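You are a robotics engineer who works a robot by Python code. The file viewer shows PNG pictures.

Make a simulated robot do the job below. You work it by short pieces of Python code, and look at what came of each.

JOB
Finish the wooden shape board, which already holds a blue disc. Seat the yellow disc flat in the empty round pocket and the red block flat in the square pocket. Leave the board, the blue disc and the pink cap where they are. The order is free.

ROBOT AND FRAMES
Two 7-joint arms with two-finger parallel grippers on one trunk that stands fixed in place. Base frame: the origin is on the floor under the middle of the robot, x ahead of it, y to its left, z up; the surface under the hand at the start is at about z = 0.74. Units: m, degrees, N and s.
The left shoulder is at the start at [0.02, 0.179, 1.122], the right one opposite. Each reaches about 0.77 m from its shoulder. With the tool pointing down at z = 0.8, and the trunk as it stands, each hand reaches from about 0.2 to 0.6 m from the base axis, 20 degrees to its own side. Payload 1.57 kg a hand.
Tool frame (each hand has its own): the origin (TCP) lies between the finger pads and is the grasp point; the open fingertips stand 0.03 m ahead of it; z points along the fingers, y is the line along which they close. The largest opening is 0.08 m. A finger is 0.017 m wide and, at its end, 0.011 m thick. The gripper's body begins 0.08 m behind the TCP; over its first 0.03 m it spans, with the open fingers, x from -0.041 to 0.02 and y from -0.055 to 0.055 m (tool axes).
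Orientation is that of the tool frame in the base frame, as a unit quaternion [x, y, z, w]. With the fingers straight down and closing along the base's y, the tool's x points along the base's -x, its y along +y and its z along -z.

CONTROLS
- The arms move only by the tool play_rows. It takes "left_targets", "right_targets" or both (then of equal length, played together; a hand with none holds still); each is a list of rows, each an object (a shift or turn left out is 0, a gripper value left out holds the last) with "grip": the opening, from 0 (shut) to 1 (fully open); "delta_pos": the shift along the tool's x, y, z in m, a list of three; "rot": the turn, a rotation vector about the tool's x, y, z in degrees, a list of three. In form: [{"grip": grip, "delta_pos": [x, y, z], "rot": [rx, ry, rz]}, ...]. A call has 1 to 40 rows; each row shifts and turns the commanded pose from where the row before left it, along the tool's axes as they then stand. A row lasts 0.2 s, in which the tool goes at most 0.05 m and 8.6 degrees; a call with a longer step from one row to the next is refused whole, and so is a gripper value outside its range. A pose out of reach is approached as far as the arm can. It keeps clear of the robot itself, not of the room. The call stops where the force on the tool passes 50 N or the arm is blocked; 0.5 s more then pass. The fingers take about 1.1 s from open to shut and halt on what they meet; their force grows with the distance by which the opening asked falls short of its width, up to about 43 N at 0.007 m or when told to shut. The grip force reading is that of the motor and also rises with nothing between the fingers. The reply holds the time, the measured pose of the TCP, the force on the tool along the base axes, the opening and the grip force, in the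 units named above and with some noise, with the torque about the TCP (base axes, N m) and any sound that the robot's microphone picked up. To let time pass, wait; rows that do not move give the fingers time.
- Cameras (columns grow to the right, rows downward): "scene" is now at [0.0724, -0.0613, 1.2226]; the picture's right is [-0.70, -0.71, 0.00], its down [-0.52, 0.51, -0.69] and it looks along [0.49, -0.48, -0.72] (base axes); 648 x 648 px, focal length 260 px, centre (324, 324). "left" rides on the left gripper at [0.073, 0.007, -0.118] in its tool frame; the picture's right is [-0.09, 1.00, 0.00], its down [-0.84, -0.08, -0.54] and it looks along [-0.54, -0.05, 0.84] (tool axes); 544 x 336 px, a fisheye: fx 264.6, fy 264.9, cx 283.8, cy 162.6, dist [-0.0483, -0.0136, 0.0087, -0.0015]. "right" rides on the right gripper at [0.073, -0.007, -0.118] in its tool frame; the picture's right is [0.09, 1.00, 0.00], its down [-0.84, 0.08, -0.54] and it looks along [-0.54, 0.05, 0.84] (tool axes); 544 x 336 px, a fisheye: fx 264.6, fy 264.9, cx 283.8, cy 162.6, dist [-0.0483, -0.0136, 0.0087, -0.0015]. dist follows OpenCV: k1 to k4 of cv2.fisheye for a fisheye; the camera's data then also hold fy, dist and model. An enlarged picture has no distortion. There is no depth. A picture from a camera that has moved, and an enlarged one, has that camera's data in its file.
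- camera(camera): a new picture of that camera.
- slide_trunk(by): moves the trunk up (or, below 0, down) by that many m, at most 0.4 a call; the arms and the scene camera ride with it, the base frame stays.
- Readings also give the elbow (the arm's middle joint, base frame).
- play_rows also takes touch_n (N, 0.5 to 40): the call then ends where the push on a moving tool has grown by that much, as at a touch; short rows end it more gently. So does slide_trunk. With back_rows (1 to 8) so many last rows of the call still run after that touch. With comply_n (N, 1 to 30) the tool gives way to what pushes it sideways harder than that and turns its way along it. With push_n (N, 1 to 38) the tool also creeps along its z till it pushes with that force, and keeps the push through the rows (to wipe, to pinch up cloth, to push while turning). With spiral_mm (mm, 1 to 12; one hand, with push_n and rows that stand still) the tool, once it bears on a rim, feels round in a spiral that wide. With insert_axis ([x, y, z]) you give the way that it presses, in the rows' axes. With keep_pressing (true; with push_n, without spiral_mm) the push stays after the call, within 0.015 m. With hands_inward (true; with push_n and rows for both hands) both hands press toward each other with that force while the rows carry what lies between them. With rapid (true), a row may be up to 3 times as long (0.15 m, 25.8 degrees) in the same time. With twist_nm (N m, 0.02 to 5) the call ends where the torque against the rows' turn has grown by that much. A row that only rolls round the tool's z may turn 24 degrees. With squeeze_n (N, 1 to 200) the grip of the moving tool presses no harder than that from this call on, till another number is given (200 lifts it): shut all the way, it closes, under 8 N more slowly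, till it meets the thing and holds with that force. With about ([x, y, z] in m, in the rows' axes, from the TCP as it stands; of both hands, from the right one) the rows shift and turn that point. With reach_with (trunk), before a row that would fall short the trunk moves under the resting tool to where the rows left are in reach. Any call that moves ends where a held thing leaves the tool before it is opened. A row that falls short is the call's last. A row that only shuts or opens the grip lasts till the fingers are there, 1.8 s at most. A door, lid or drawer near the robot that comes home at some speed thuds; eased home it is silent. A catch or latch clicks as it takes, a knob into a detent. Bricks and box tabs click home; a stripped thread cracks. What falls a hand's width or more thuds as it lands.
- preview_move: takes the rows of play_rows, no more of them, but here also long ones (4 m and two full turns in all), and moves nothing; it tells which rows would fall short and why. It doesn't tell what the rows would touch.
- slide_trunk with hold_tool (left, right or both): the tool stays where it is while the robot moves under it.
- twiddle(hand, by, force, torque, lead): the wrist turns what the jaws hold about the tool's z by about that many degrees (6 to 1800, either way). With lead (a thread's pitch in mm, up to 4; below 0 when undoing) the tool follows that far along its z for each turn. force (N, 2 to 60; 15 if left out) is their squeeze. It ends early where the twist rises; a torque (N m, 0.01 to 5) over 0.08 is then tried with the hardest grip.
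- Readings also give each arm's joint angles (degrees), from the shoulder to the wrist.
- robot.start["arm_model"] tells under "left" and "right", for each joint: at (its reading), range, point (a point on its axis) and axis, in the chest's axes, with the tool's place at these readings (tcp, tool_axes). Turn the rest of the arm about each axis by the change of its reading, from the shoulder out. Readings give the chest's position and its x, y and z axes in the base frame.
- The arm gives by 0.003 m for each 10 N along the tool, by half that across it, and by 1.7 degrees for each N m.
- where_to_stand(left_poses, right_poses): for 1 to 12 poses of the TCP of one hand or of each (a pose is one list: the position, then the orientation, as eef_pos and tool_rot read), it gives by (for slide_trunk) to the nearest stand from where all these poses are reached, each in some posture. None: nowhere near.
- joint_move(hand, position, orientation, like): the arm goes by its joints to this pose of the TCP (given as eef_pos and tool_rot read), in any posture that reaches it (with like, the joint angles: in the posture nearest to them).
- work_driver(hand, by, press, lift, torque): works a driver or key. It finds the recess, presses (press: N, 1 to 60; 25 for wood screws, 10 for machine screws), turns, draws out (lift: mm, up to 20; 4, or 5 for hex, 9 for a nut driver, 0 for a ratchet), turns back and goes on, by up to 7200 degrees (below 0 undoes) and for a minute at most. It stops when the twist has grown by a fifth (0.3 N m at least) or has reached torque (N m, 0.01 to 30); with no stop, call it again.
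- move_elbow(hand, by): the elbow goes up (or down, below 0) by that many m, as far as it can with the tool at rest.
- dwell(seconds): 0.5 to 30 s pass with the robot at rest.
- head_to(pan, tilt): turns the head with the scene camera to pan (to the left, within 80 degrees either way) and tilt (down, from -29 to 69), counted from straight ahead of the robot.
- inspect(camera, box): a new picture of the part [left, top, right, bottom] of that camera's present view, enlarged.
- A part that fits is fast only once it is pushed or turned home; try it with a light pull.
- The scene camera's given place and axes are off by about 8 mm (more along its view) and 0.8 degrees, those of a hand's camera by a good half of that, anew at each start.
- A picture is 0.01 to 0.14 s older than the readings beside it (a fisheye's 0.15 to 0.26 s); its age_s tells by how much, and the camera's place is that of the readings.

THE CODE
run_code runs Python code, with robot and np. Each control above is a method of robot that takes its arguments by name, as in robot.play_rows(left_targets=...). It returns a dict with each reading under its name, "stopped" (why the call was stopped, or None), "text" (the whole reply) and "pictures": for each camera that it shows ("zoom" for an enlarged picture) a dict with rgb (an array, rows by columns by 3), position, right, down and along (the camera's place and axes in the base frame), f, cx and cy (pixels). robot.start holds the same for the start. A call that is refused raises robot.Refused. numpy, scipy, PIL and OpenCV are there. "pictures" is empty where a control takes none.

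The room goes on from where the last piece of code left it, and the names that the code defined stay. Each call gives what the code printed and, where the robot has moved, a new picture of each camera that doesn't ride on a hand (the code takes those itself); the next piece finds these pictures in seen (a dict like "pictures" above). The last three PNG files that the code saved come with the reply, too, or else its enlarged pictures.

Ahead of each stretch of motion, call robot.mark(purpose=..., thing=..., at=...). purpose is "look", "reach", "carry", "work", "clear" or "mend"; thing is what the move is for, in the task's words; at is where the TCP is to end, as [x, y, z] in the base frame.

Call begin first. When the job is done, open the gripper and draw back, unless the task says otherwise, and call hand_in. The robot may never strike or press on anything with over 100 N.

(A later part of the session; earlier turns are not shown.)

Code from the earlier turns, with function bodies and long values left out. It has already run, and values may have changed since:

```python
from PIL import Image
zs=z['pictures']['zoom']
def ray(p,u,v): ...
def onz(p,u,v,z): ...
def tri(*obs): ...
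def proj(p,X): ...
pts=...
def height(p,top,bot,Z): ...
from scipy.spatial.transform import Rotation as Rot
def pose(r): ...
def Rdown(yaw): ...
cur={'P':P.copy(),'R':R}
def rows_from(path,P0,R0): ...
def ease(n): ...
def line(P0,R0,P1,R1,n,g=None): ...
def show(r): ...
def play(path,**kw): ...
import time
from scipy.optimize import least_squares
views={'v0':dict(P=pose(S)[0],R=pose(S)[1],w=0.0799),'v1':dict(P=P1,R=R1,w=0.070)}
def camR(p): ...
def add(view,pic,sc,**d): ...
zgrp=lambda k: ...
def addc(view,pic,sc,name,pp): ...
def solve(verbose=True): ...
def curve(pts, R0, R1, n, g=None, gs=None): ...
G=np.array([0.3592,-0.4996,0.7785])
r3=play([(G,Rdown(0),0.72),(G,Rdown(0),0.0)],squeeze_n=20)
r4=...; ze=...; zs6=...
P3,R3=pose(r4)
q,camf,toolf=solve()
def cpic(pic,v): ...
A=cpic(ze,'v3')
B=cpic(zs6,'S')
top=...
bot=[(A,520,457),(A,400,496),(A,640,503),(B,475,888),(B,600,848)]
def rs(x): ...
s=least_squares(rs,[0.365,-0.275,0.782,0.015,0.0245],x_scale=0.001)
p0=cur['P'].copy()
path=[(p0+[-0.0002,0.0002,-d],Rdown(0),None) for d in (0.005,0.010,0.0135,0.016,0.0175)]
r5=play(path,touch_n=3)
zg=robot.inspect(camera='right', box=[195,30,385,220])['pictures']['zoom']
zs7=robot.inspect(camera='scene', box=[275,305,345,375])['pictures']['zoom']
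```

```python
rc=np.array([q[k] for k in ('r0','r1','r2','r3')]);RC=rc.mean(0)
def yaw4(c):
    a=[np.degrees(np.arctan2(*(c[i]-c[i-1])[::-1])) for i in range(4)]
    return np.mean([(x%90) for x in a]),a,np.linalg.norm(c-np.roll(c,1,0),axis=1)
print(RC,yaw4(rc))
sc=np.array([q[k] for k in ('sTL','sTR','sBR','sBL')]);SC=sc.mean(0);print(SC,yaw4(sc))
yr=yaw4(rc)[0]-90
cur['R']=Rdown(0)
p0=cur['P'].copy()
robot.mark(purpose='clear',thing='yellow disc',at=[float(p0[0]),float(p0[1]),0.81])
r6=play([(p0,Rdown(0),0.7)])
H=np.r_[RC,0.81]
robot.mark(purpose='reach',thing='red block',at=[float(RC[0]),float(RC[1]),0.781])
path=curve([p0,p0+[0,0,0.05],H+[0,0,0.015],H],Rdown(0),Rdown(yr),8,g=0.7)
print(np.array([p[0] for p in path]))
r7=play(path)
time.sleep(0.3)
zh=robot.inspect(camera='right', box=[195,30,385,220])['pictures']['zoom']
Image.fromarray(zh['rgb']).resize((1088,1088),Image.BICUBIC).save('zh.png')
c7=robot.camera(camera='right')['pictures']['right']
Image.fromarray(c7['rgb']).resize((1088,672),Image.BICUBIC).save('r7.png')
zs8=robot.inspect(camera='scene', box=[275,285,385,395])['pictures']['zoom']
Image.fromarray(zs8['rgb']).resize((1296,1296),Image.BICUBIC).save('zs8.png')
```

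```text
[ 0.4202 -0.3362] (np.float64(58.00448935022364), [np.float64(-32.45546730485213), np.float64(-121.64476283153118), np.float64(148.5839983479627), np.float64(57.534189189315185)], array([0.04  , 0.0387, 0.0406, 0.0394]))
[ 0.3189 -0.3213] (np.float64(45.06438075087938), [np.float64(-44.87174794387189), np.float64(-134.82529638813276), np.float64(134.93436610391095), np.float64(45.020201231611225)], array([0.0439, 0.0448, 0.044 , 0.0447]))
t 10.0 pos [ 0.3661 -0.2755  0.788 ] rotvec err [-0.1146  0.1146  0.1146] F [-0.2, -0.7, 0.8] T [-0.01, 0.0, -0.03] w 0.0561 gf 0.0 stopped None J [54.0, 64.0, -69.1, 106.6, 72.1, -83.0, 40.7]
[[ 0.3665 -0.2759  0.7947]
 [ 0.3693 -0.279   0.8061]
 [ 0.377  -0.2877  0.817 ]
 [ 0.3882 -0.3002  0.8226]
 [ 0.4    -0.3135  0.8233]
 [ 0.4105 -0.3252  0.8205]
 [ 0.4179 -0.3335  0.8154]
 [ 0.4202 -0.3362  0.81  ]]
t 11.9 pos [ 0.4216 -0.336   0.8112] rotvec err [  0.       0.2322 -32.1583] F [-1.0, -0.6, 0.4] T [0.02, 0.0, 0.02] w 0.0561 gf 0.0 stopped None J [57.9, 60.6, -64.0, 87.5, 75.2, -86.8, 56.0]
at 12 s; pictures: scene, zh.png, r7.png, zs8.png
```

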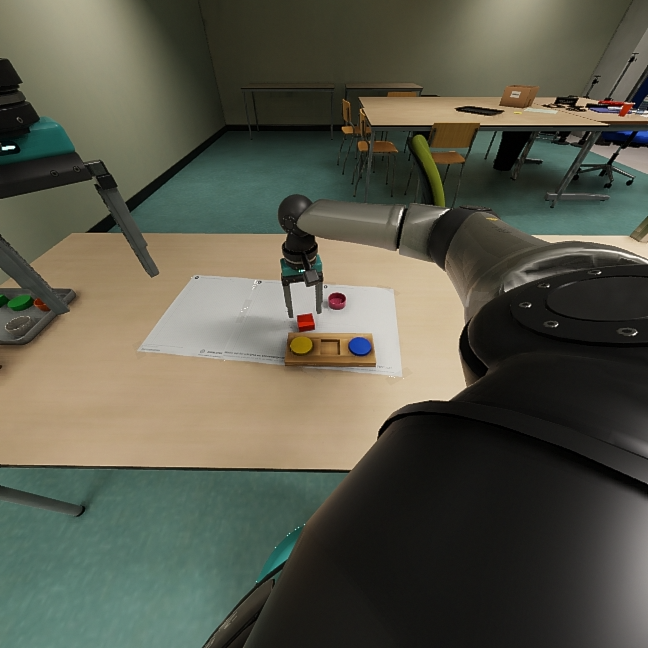

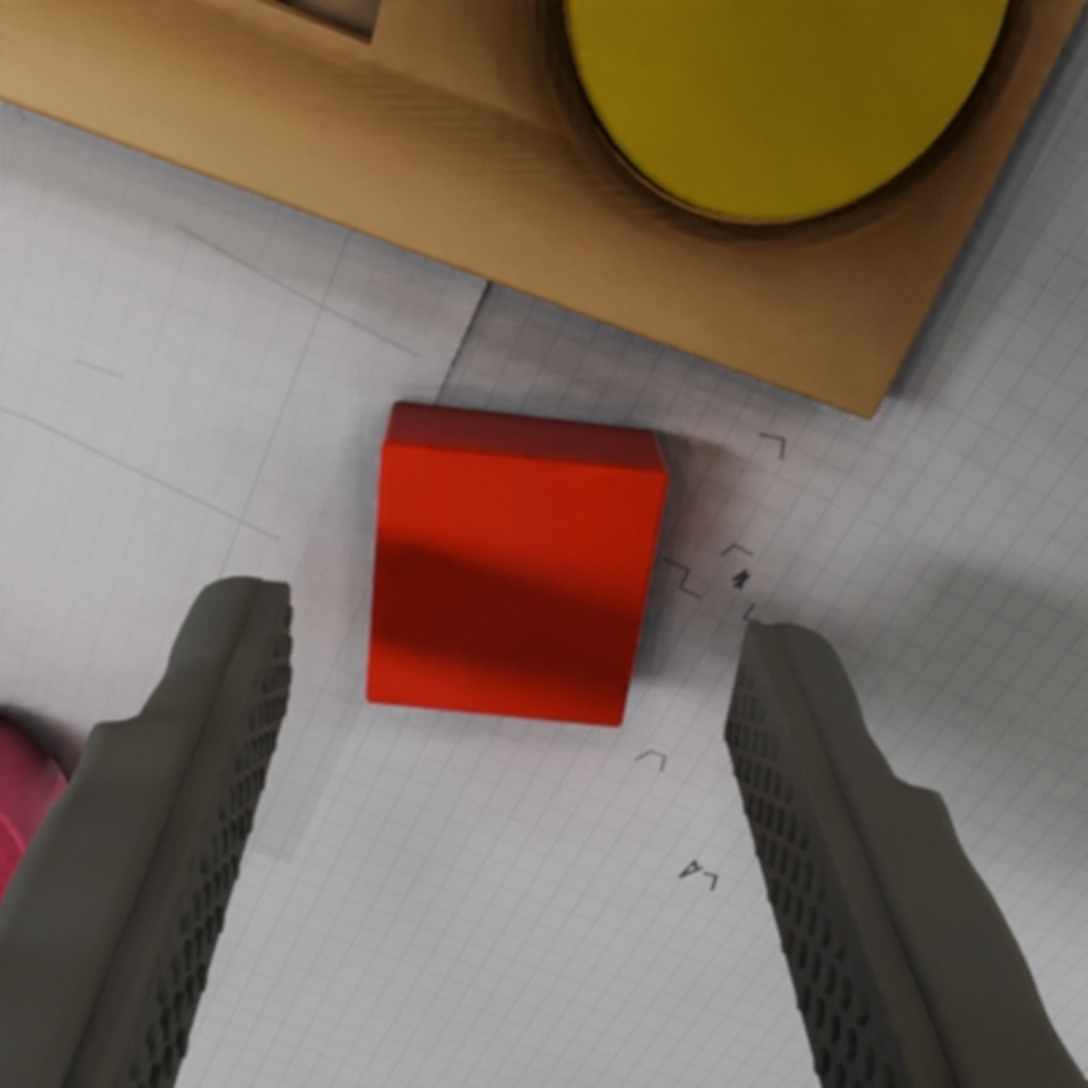

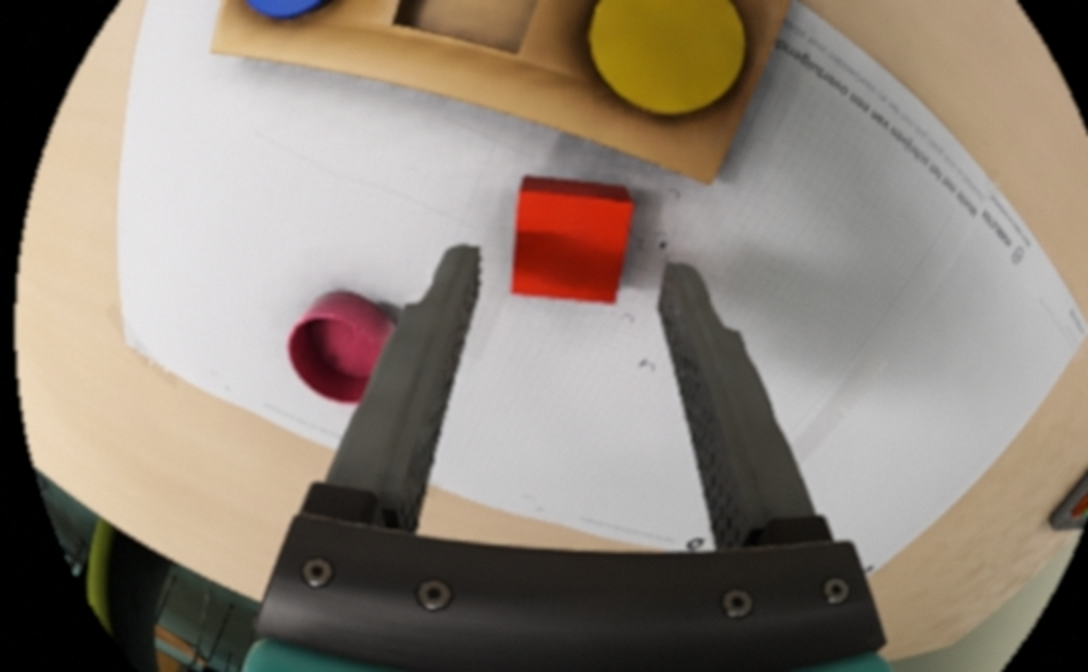

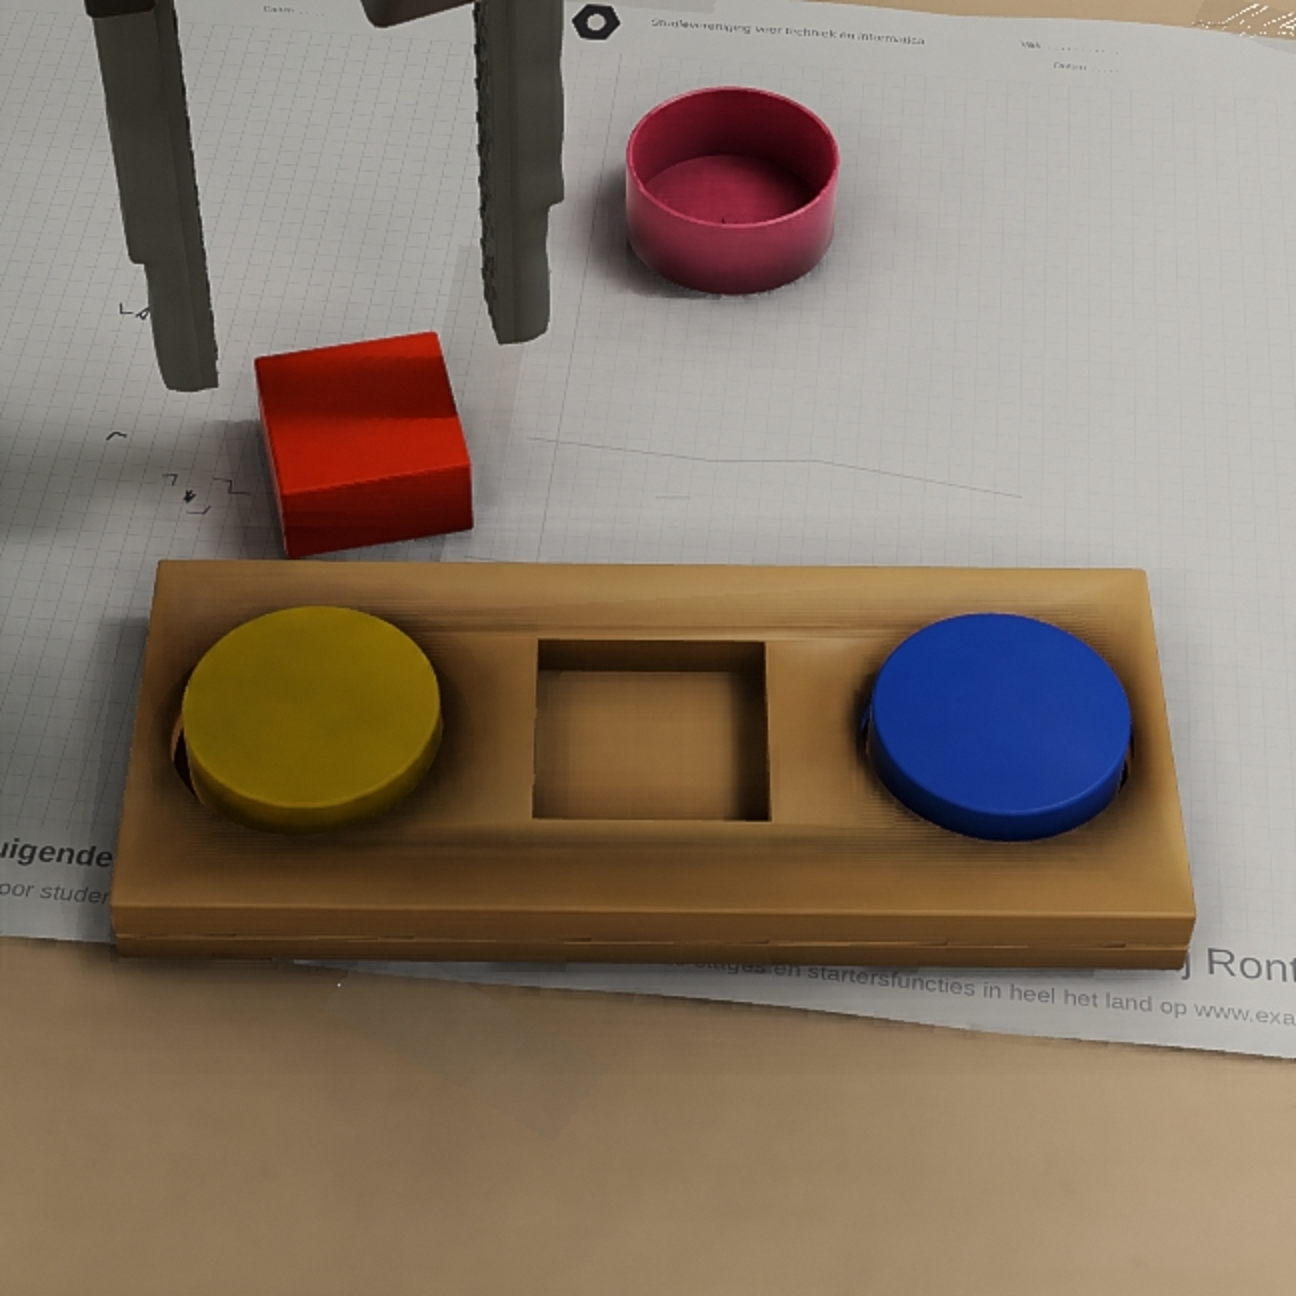

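```python
P4,R4=pose(r7)
views['v4']=dict(P=P4,R=R4,w=0.0561)
add('v4',zh,2,sTL=(372,44),bTL=(874,419),r2=(384,441),r3=(668,471),r0=(622,726),r1=(366,701),r2b=(394,401),r3b=(655,430),f_v4_pm=(289,583),f_v4_pp=(750,622),f_v4_mp=(725,731))
add('S',zs8,2,f_v4_pp=(218,386),f_v4_pm=(499,344))
q,camf,toolf=solve()
rc=np.array([q[k] for k in ('r0','r1','r2','r3')]);RC=rc.mean(0);print(RC,yaw4(rc))
sc=np.array([q[k] for k in ('sTL','sTR','sBR','sBL')]);SC=sc.mean(0);print(SC,yaw4(sc))
print(toolf(q,'v4')[0],(toolf(q,'v4')[1]*Rdown(0).inv()).as_rotvec(degrees=True))
A=cpic(zh,'v4');B=cpic(zs8,'S')
top=[(A,565,10),(A,620,145),(A,760,221),(A,900,172),(A,1005,10),(B,182,710),(B,318,606),(B,440,700),(B,305,806)]
s=least_squares(lambda x:np.array([np.linalg.norm(onz(p,u/2,v/2,x[2])[:2]-x[:2])-q['ry'][0] for p,u,v in top])*1000,[0.365,-0.275,0.762],x_scale=0.001)
print('yellow top',s.x,s.fun.round(2))
```

```text
hex [ 0.4964 -0.4811] [0.0009 0.0006]
pc [ 0.3509 -0.6159] [0.0007 0.0009]
yel [ 0.3595 -0.4997] [0.0005 0.0005]
bTL [ 0.4197 -0.2806] [0.0007 0.0006]
bTR [ 0.2786 -0.4222] [0.0006 0.0006]
bBR [ 0.2189 -0.3619] [0.0007 0.0006]
bBL [ 0.3599 -0.2211] [0.0007 0.0007]
sTL [ 0.3508 -0.3209] [0.0006 0.0005]
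sTR [ 0.319  -0.3527] [0.0006 0.0005]
sBR [ 0.288  -0.3215] [0.0006 0.0006]
sBL [ 0.3196 -0.29  ] [0.0006 0.0005]
r0 [ 0.4481 -0.3308] [0.0007 0.0005]
r1 [ 0.4273 -0.3637] [0.0006 0.0005]
r2 [ 0.3929 -0.3422] [0.0006 0.0005]
r3 [ 0.4142 -0.309 ] [0.0006 0.0005]
rnd [ 0.3664 -0.2743] [0.0006 0.0006]
zt [0.74] [0.0009]
zy [0.7555] [0.0009]
zr [0.7596] [0.0009]
zb [0.7565] [0.0009]
a [0.008] [0.0001]
ft [0.0301] [0.0007]
gap [0.0012] [0.0002]
S [-0.0071  0.0089  0.0013  0.0026  0.0042  0.0025] [0.0019 0.0018 0.0022 0.0025 0.003  0.0023]
H [ 0.0035 -0.0011 -0.0008  0.0056  0.0063 -0.0025] [0.0005 0.0004 0.0009 0.0022 0.0025 0.0018]
ry [0.0247] [0.0001]
rr [0.026] [0.0002]
v0 [ 0.0002  0.0001 -0.0004 -0.0001  0.0003 -0.0008] [0.0006 0.0006 0.0007 0.0013 0.0014 0.0014]
v1 [ 0.0007  0.     -0.0001  0.0005 -0.0005 -0.001 ] [0.0005 0.0005 0.0005 0.0014 0.0015 0.0014]
v2 [ 0.0002 -0.0004  0.0001  0.0001  0.      0.    ] [0.0005 0.0005 0.0005 0.0015 0.0015 0.0015]
v3 [-0.0002 -0.0001 -0.0002  0.0002  0.0001 -0.0007] [0.0005 0.0005 0.0006 0.0015 0.0015 0.0016]
v4 [-0.0013  0.0003  0.0012 -0.0001  0.0006  0.0031] [0.0006 0.0005 0.0007 0.0015 0.0016 0.0041]
rms 0.8156936724312381 [('v0', 'bBR', array([2.3, 1.3])), ('v0', 'bTL', array([-2.2,  0.1])), ('v4', 'sTL', array([-2.8, -0.5])), ('v4', 'bTL', array([ 0.1, -4.7])), ('v4', 'r1', array([2.5, 0.5]))]
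[-0.   0.6 -0.1 -0.4  0.1  0.2  0.1 -0.1  0.6 -0.9 -0.3  0.9 -0.  -0.6
 -0.1 -0.1  0.6  0.1  1.   0.4  0.7  0.4  0.3  0.4 -0.9 -1.1 -0.1 -0.3
 -0.2  1.2  0.5 -1.  -0.2 -0.6 -1. ]
[ 0.4206 -0.3364] (np.float64(57.58341404823188), [np.float64(-32.70490302620038), np.float64(-122.30215473965778), np.float64(147.95796583405937), np.float64(57.3827481247263)], array([0.0403, 0.0389, 0.0405, 0.0394]))
[ 0.3194 -0.3213] (np.float64(44.99548155832585), [np.float64(-44.74811675794101), np.float64(-135.00664275864068), np.float64(134.83968720237726), np.float64(44.896998547507806)], array([0.0439, 0.045 , 0.044 , 0.0447]))
[ 0.4203 -0.3357  0.8124] [ -0.0155   0.262  -31.979 ]
yellow top [ 0.3665 -0.2752  0.7634] [ 0.14 -0.33  0.3   0.46  0.39 -0.35 -0.21  0.53  0.07]
at 12 s; pictures: none, as the robot has not moved
```

```python
yr=-32.3
cur['P']=(toolf(q,'v4')[0]+P4)/2
G=np.r_[RC,0.7808]
path=line(cur['P'],cur['R'],G,Rdown(yr),4,g=0.66)+[(G,Rdown(yr),0.0)]
r8=play(path,squeeze_n=20)
if 0.036<r8['right_grip_width']<0.043:
    H=np.r_[SC,0.807]
    robot.mark(purpose='carry',thing='red block',at=[float(SC[0]),float(SC[1]),0.788])
    path=curve([G,G+[0,0,0.06],H+[0.005,0,0.035],H],Rdown(yr),Rdown(-45),9)
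    print(np.array([p[0] for p in path]))
    r9=play(path)
    time.sleep(0.3)
    zi=robot.inspect(camera='right', box=[195,30,385,220])['pictures']['zoom']
    Image.fromarray(zi['rgb']).resize((1088,1088),Image.BICUBIC).save('zi.png')
    zs9=robot.inspect(camera='scene', box=[295,305,365,375])['pictures']['zoom']
    Image.fromarray(zs9['rgb']).resize((1296,1296),Image.BICUBIC).save('zs9.png')
```

```text
t 14.3 pos [ 0.4216 -0.3372  0.7791] rotvec err [  0.       0.2321 -32.2684] F [-0.3, 0.1, 0.4] T [0.0, -0.03, 0.01] w 0.039 gf 17.0 stopped None J [54.8, 59.1, -64.8, 84.9, 73.4, -82.8, 55.2]
[[ 0.4201 -0.3364  0.7882]
 [ 0.4162 -0.3357  0.8011]
 [ 0.4056 -0.3341  0.8151]
 [ 0.3883 -0.3314  0.8253]
 [ 0.3679 -0.3282  0.83  ]
 [ 0.3478 -0.3252  0.8291]
 [ 0.3313 -0.3228  0.8232]
 [ 0.3218 -0.3215  0.814 ]
 [ 0.3194 -0.3213  0.807 ]]
t 16.5 pos [ 0.32   -0.3205  0.806 ] rotvec err [  0.3528   0.2352 -44.9222] F [-0.6, -0.3, -0.7] T [-0.02, -0.03, 0.02] w 0.0391 gf 21.8 stopped None J [46.7, 77.5, -62.8, 115.2, 75.8, -79.9, 81.9]
at 17 s; pictures: scene, zi.png, zs9.png
```

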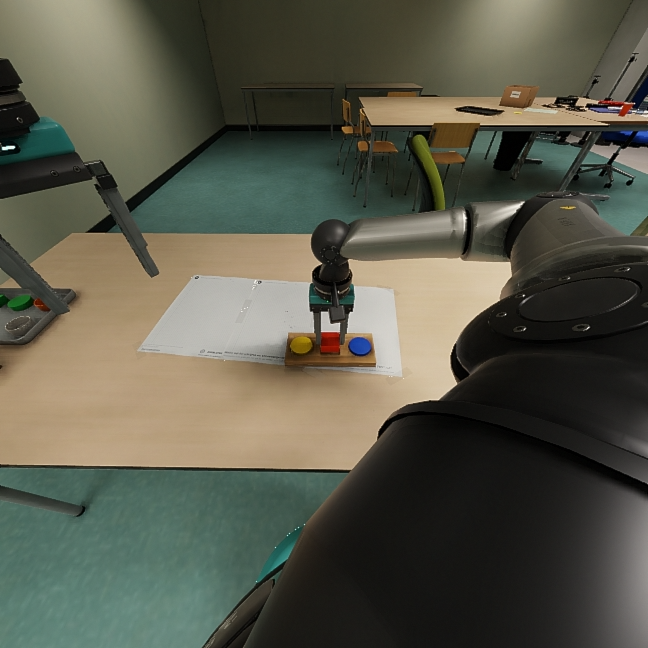

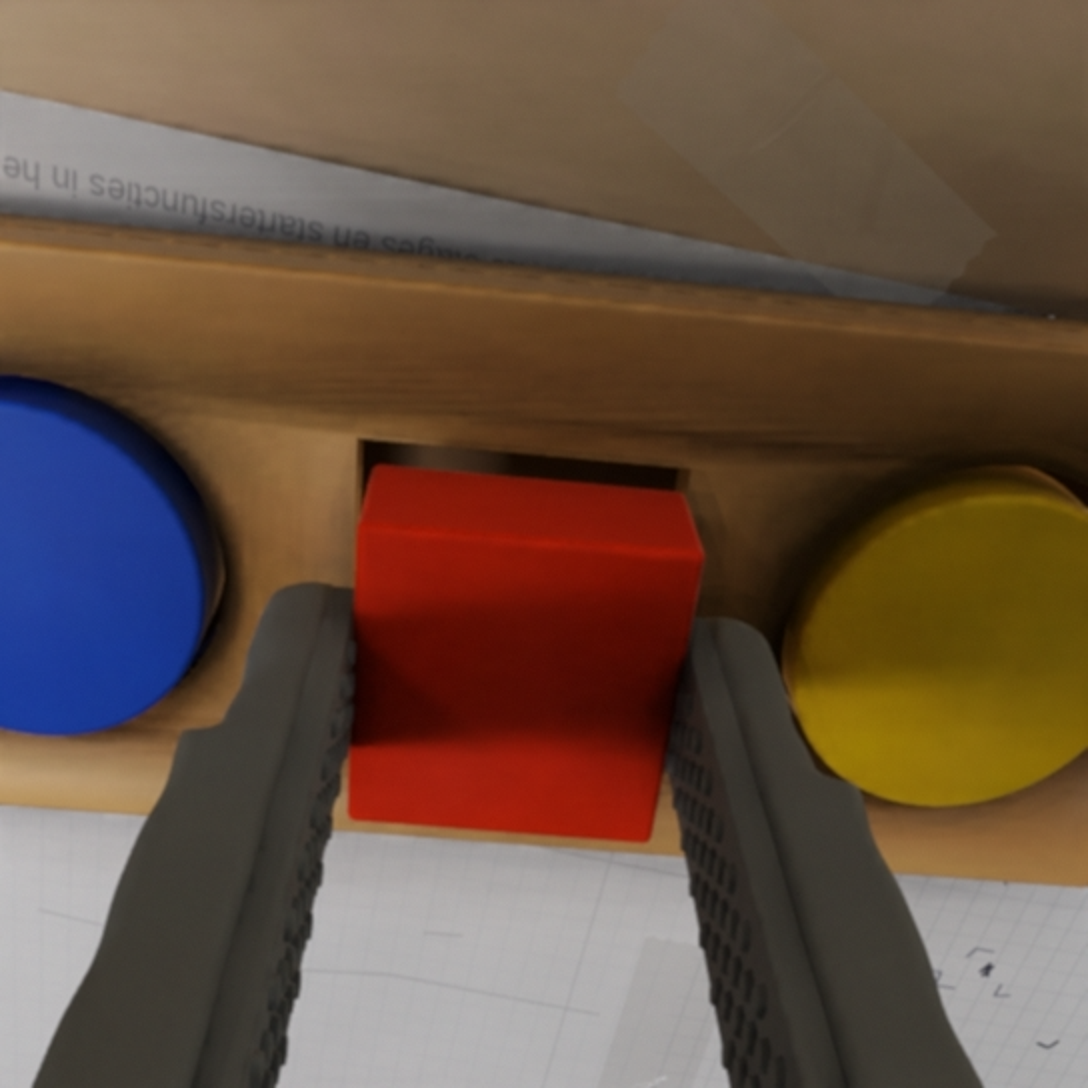

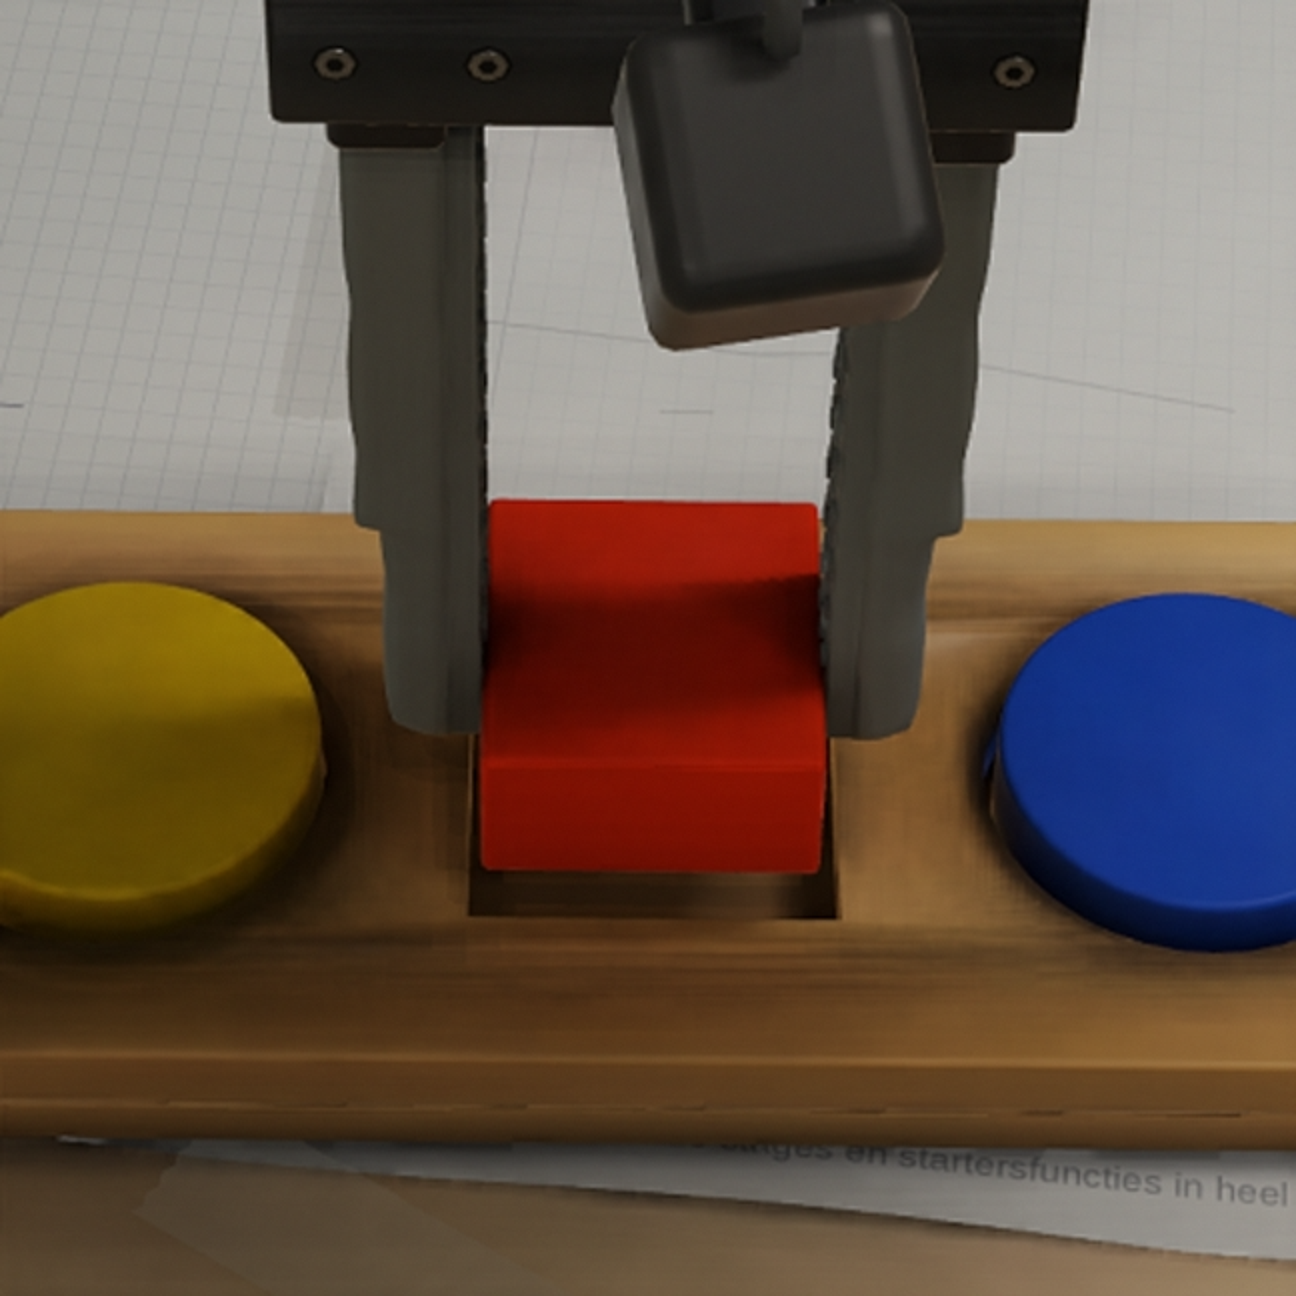

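```python
P5,R5=pose(r9)
views['v5']=dict(P=P5,R=R5,w=0.0391)
add('v5',zi,2,sBR=(358,438),sBL=(690,469))
add('S',zs9,2,sBL=(469,915),sBR=(841,919))
q,camf,toolf=solve(False)
sc=np.array([q[k] for k in ('sTL','sTR','sBR','sBL')]);SC=sc.mean(0);print(SC,yaw4(sc),q['zb'])
A=cpic(zi,'v5');B=cpic(zs9,'S')
hp=[tri((A,a[0]/2,a[1]/2),(B,b[0]/2,b[1]/2)) for a,b in [((652,842),(490,498)),((348,820),(818,503)),((358,525),(826,768)),((704,555),(480,765)),((375,463),(820,873)),((683,491),(483,869))]]
for h in hp: print(h)
hc=np.array([h[0] for h in hp[:4]]);print(hc.mean(0),yaw4(hc[:,:2]),'tool',toolf(q,'v5')[0],'off',SC-hc.mean(0)[:2])
print('near bottom edge mid',(hp[4][0]+hp[5][0])/2,'pocket near edge mid',(q['sBR']+q['sBL'])/2)
```

```text
[ 0.3196 -0.3213] (np.float64(45.02333681371067), [np.float64(-44.74521507300951), np.float64(-135.0183126571122), np.float64(134.8784470699055), np.float64(44.978427915058916)], array([0.0439, 0.045 , 0.0439, 0.0447])) [0.7566]
(array([ 0.3462, -0.3193,  0.7886]), [0.0, 0.0])
(array([ 0.3197, -0.349 ,  0.7858]), [0.0, 0.0])
(array([ 0.2908, -0.32  ,  0.7857]), [0.0001, 0.0001])
(array([ 0.3192, -0.2917,  0.7855]), [0.0001, 0.0001])
(array([ 0.2901, -0.3192,  0.7672]), [0.0001, 0.0001])
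(array([ 0.3182, -0.2912,  0.7671]), [0.0002, 0.0002])
[ 0.319  -0.32    0.7864] (np.float64(45.60554405435169), [np.float64(-45.587580273829865), np.float64(-131.86392066701464), np.float64(134.90297004411926), np.float64(44.97070711413202)], array([0.0387, 0.0398, 0.0409, 0.0401])) tool [ 0.3195 -0.3205  0.8058] off [ 0.0006 -0.0013]
near bottom edge mid [ 0.3042 -0.3052  0.7671] pocket near edge mid [ 0.3041 -0.3058]
at 17 s; pictures: none, as the robot has not moved
```

```python
cur['P']=toolf(q,'v5')[0]
p0=cur['P'].copy()
path=[(p0+[0.0008,-0.0013,-d],Rdown(-45),None) for d in (0.004,0.009,0.0135,0.0165,0.0185,0.020)]
r10=play(path,touch_n=3)
time.sleep(0.3)
zj=robot.inspect(camera='right', box=[195,30,385,220])['pictures']['zoom']
Image.fromarray(zj['rgb']).resize((1088,1088),Image.BICUBIC).save('zj.png')
zs10=robot.inspect(camera='scene', box=[295,305,365,375])['pictures']['zoom']
Image.fromarray(zs10['rgb']).resize((1296,1296),Image.BICUBIC).save('zs10.png')
```

```text
t 18.3 pos [ 0.3212 -0.3221  0.7885] rotvec err [  0.1176   0.2351 -45.0281] F [-0.3, -0.5, 0.7] T [-0.01, 0.0, 0.05] w 0.0391 gf 20.9 stopped stopped in row 6 (right hand): the force on the tool changed by as much as was asked; the commanded pose now lies on the row's line, as far along as the tool got J [44.9, 76.4, -63.8, 113.3, 74.0, -77.5, 81.3]
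at 18 s; pictures: scene, zj.png, zs10.png
```

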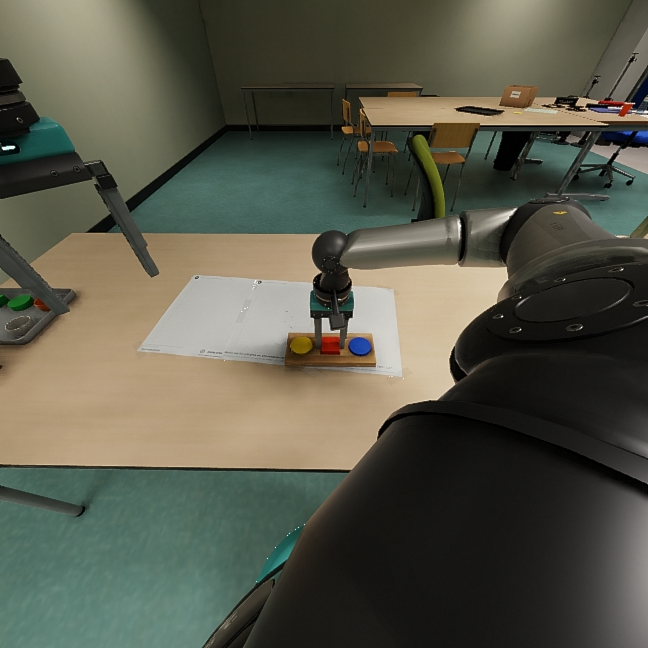

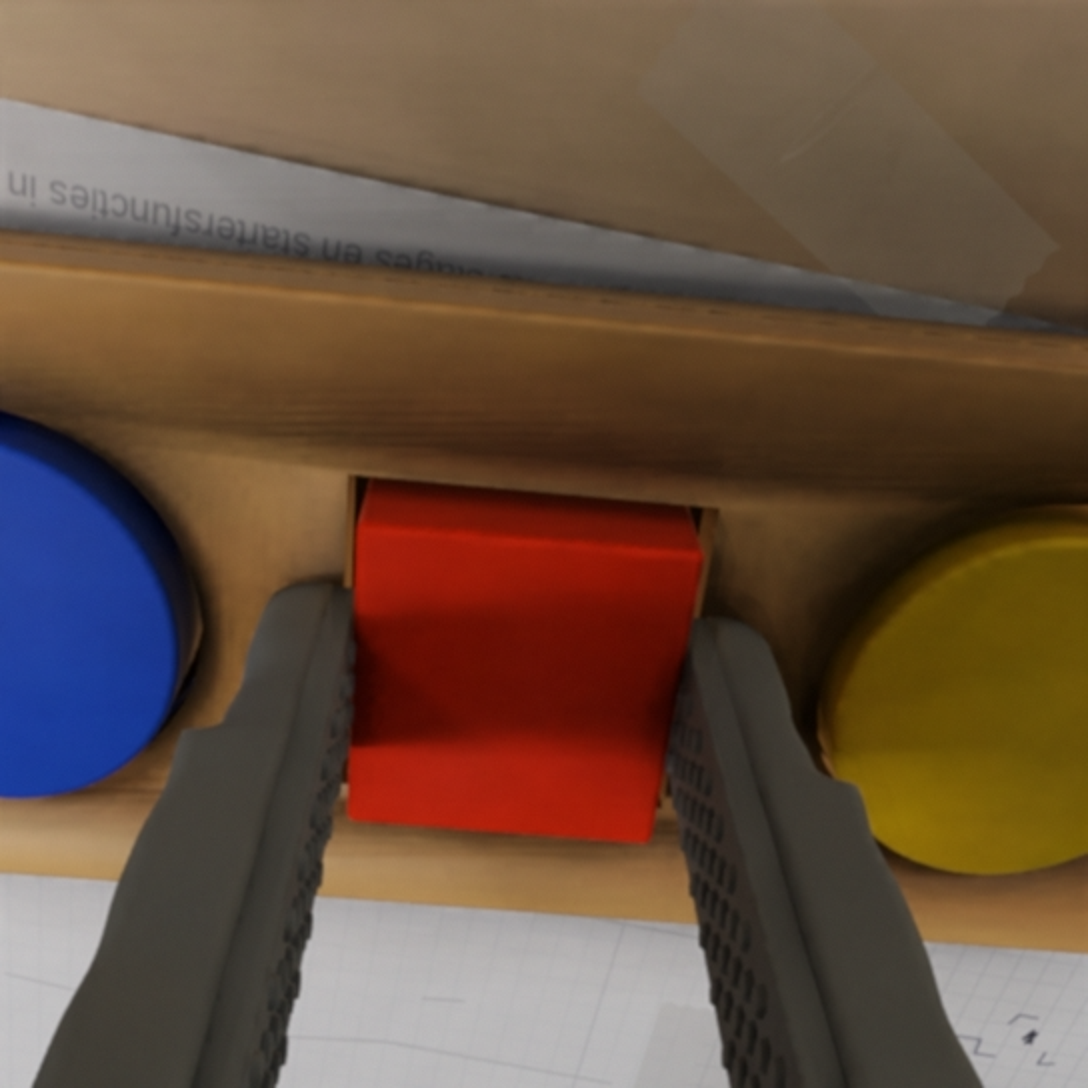

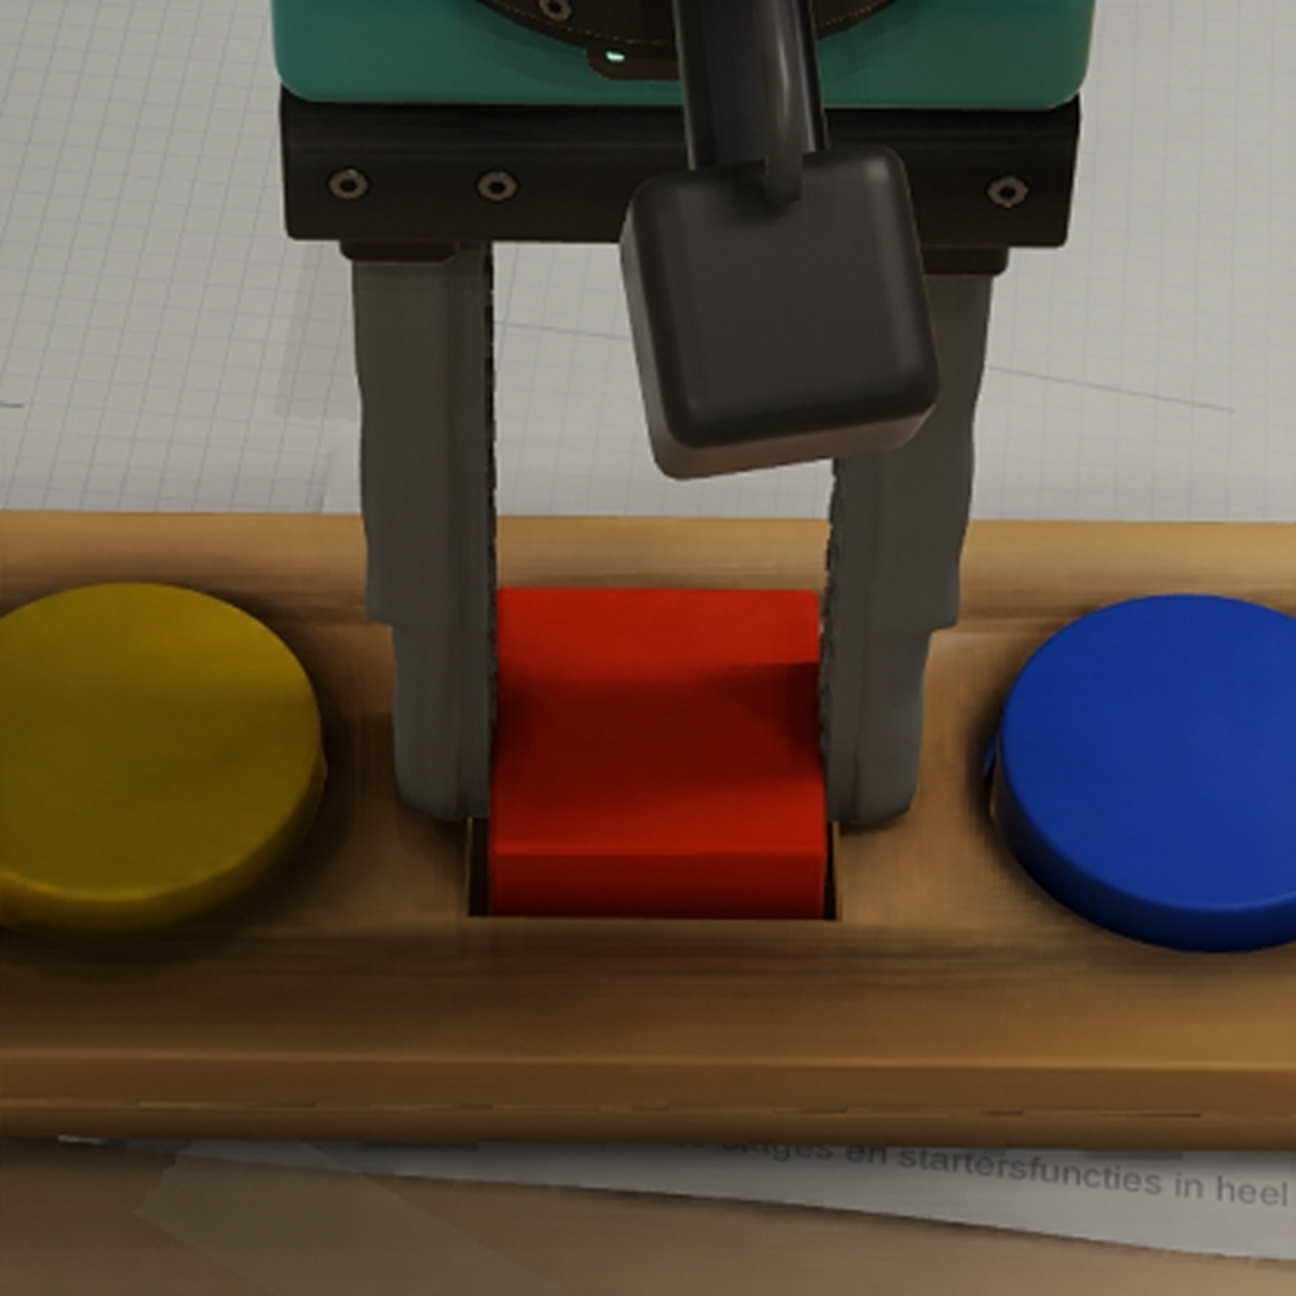

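```python
cur['R']=Rdown(-45)
p0=cur['P'].copy()
E=p0+[0,0,0.125]
robot.mark(purpose='clear',thing='red block',at=[float(a) for a in E])
r11=play([(p0,Rdown(-45),0.585)])
path=[(p0+[0,0,d],Rdown(-45),g) for d,g in ((0.008,0.585),(0.025,0.585),(0.052,0.585),(0.082,1.0),(0.108,1.0),(0.125,1.0))]
r12=play(path)
time.sleep(0.3)
zk=robot.inspect(camera='right', box=[200,10,380,170])['pictures']['zoom']
print(zk['rgb'].shape)
Image.fromarray(zk['rgb']).resize((zk['rgb'].shape[1]*2,zk['rgb'].shape[0]*2),Image.BICUBIC).save('zk.png')
zs11=robot.inspect(camera='scene', box=[275,285,385,395])['pictures']['zoom']
Image.fromarray(zs11['rgb']).resize((1296,1296),Image.BICUBIC).save('zs11.png')
```

```text
t 18.9 pos [ 0.3207 -0.3221  0.7888] rotvec err [  0.1176   0.2351 -45.0281] F [-0.5, -0.1, -0.7] T [0.0, 0.0, 0.01] w 0.0472 gf 0.0 stopped None J [44.9, 76.4, -63.8, 113.5, 73.9, -77.5, 81.5]
t 20.6 pos [ 0.3199 -0.3226  0.9139] rotvec err [  0.2351   0.1176 -45.0281] F [-0.7, 0.6, 0.1] T [0.04, 0.01, -0.03] w 0.0799 gf 0.0 stopped None J [56.8, 80.1, -53.0, 119.1, 87.5, -96.1, 82.1]
(544, 544, 3)
at 21 s; pictures: scene, zk.png, zs11.png
```

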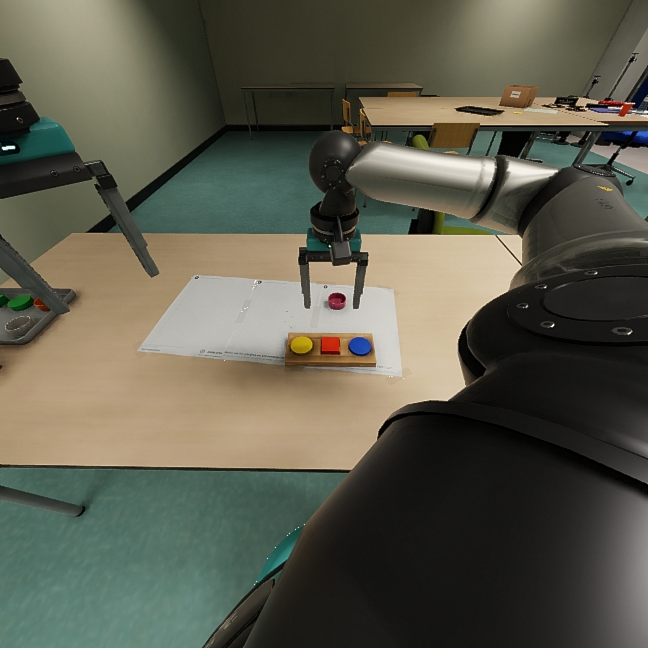

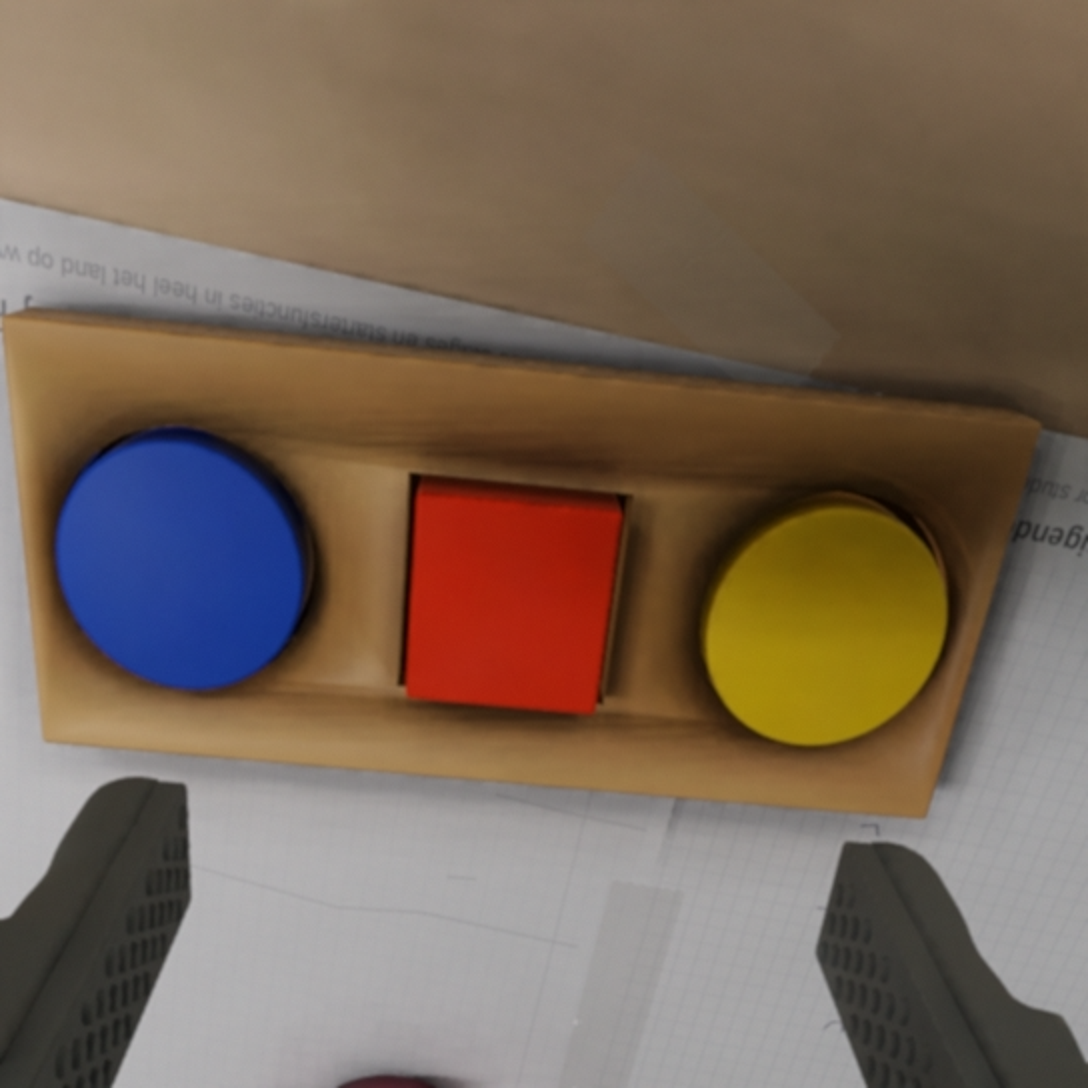

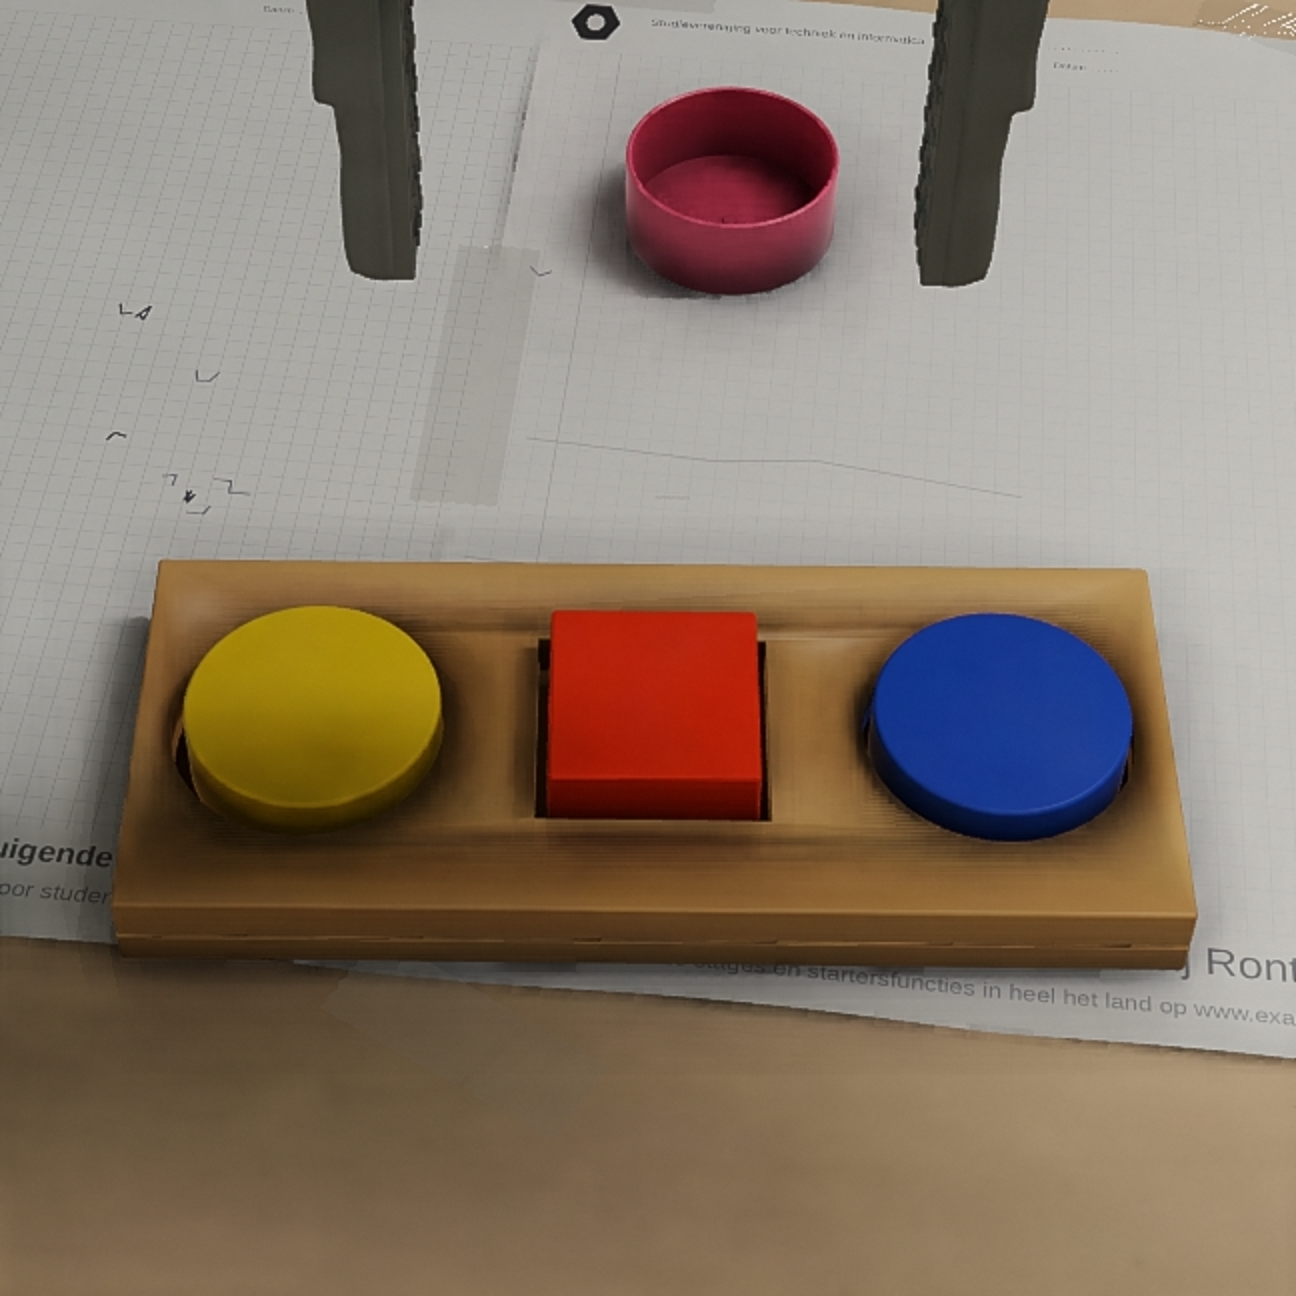

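```python
P6,R6=pose(r12)
views['v6']=dict(P=P6,R=R6,w=0.0799)
add('v6',zk,2,sBR=(411,473),sBL=(632,495),bTL=(925,818),bTR=(44,741),bBL=(1041,424),f_v6_pm=(186,785),f_v6_pp=(845,843))
q,camf,toolf=solve(False)
A=cpic(zk,'v6');B=cpic(zs11,'S')
print('board top',q['zb'])
for a,b in [((594,714),(552,611)),((406,697),(756,613)),((417,488),(761,780)),((621,508),(548,779))]:
    print(tri((A,a[0]/2,a[1]/2),(B,b[0]/2,b[1]/2)))
for nm,top in (('yellow',[(A,705,640),(A,810,745),(A,947,610),(A,835,505),(B,184,710),(B,318,606),(B,441,700),(B,305,806)]),('blue',[(A,56,555),(A,195,690),(A,304,570),(A,170,436),(B,874,712),(B,995,613),(B,1132,718),(B,1010,813)])):
    s=least_squares(lambda x:np.array([np.linalg.norm(onz(p,u/2,v/2,x[2])[:2]-x[:2])-q['ry'][0] for p,u,v in top])*1000,np.r_[onz(B,np.mean([t[1] for t in top[4:]])/2,355,0.763)[:2],0.763],x_scale=0.001)
    print(nm,s.x,s.fun.round(2))
for k,uv in dict(bTL=(160,560),bTR=(1145,569),bBR=(1197,915),bBL=(112,906)).items(): print(k,onz(B,uv[0]/2,uv[1]/2,q['zb'][0])[:2]-onz(cpic(zs,'S'),*pts[k][0],q['zb'][0])[:2])
```

```text
board top [0.7567]
(array([ 0.3479, -0.3221,  0.7681]), [0.0001, 0.0001])
(array([ 0.3198, -0.3502,  0.7682]), [0.0, 0.0])
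(array([ 0.2901, -0.3203,  0.7699]), [0.0002, 0.0002])
(array([ 0.3181, -0.2925,  0.7693]), [0.0003, 0.0003])
yellow [ 0.3652 -0.2751  0.765 ] [ 0.17  0.24 -0.06  0.29  0.05 -0.13 -0.2  -0.14]
blue [ 0.2718 -0.368   0.7653] [ 0.07  0.45  0.08  0.33 -0.06 -0.28 -0.02 -0.17]
bTL [ 0.0005 -0.0006]
bTR [ 0.0005 -0.0005]
bBR [ 0.0003 -0.0015]
bBL [ 0.0011 -0.    ]
at 21 s; pictures: none, as the robot has not moved
```

Request:
hand_in()

```text
Handed in.
```

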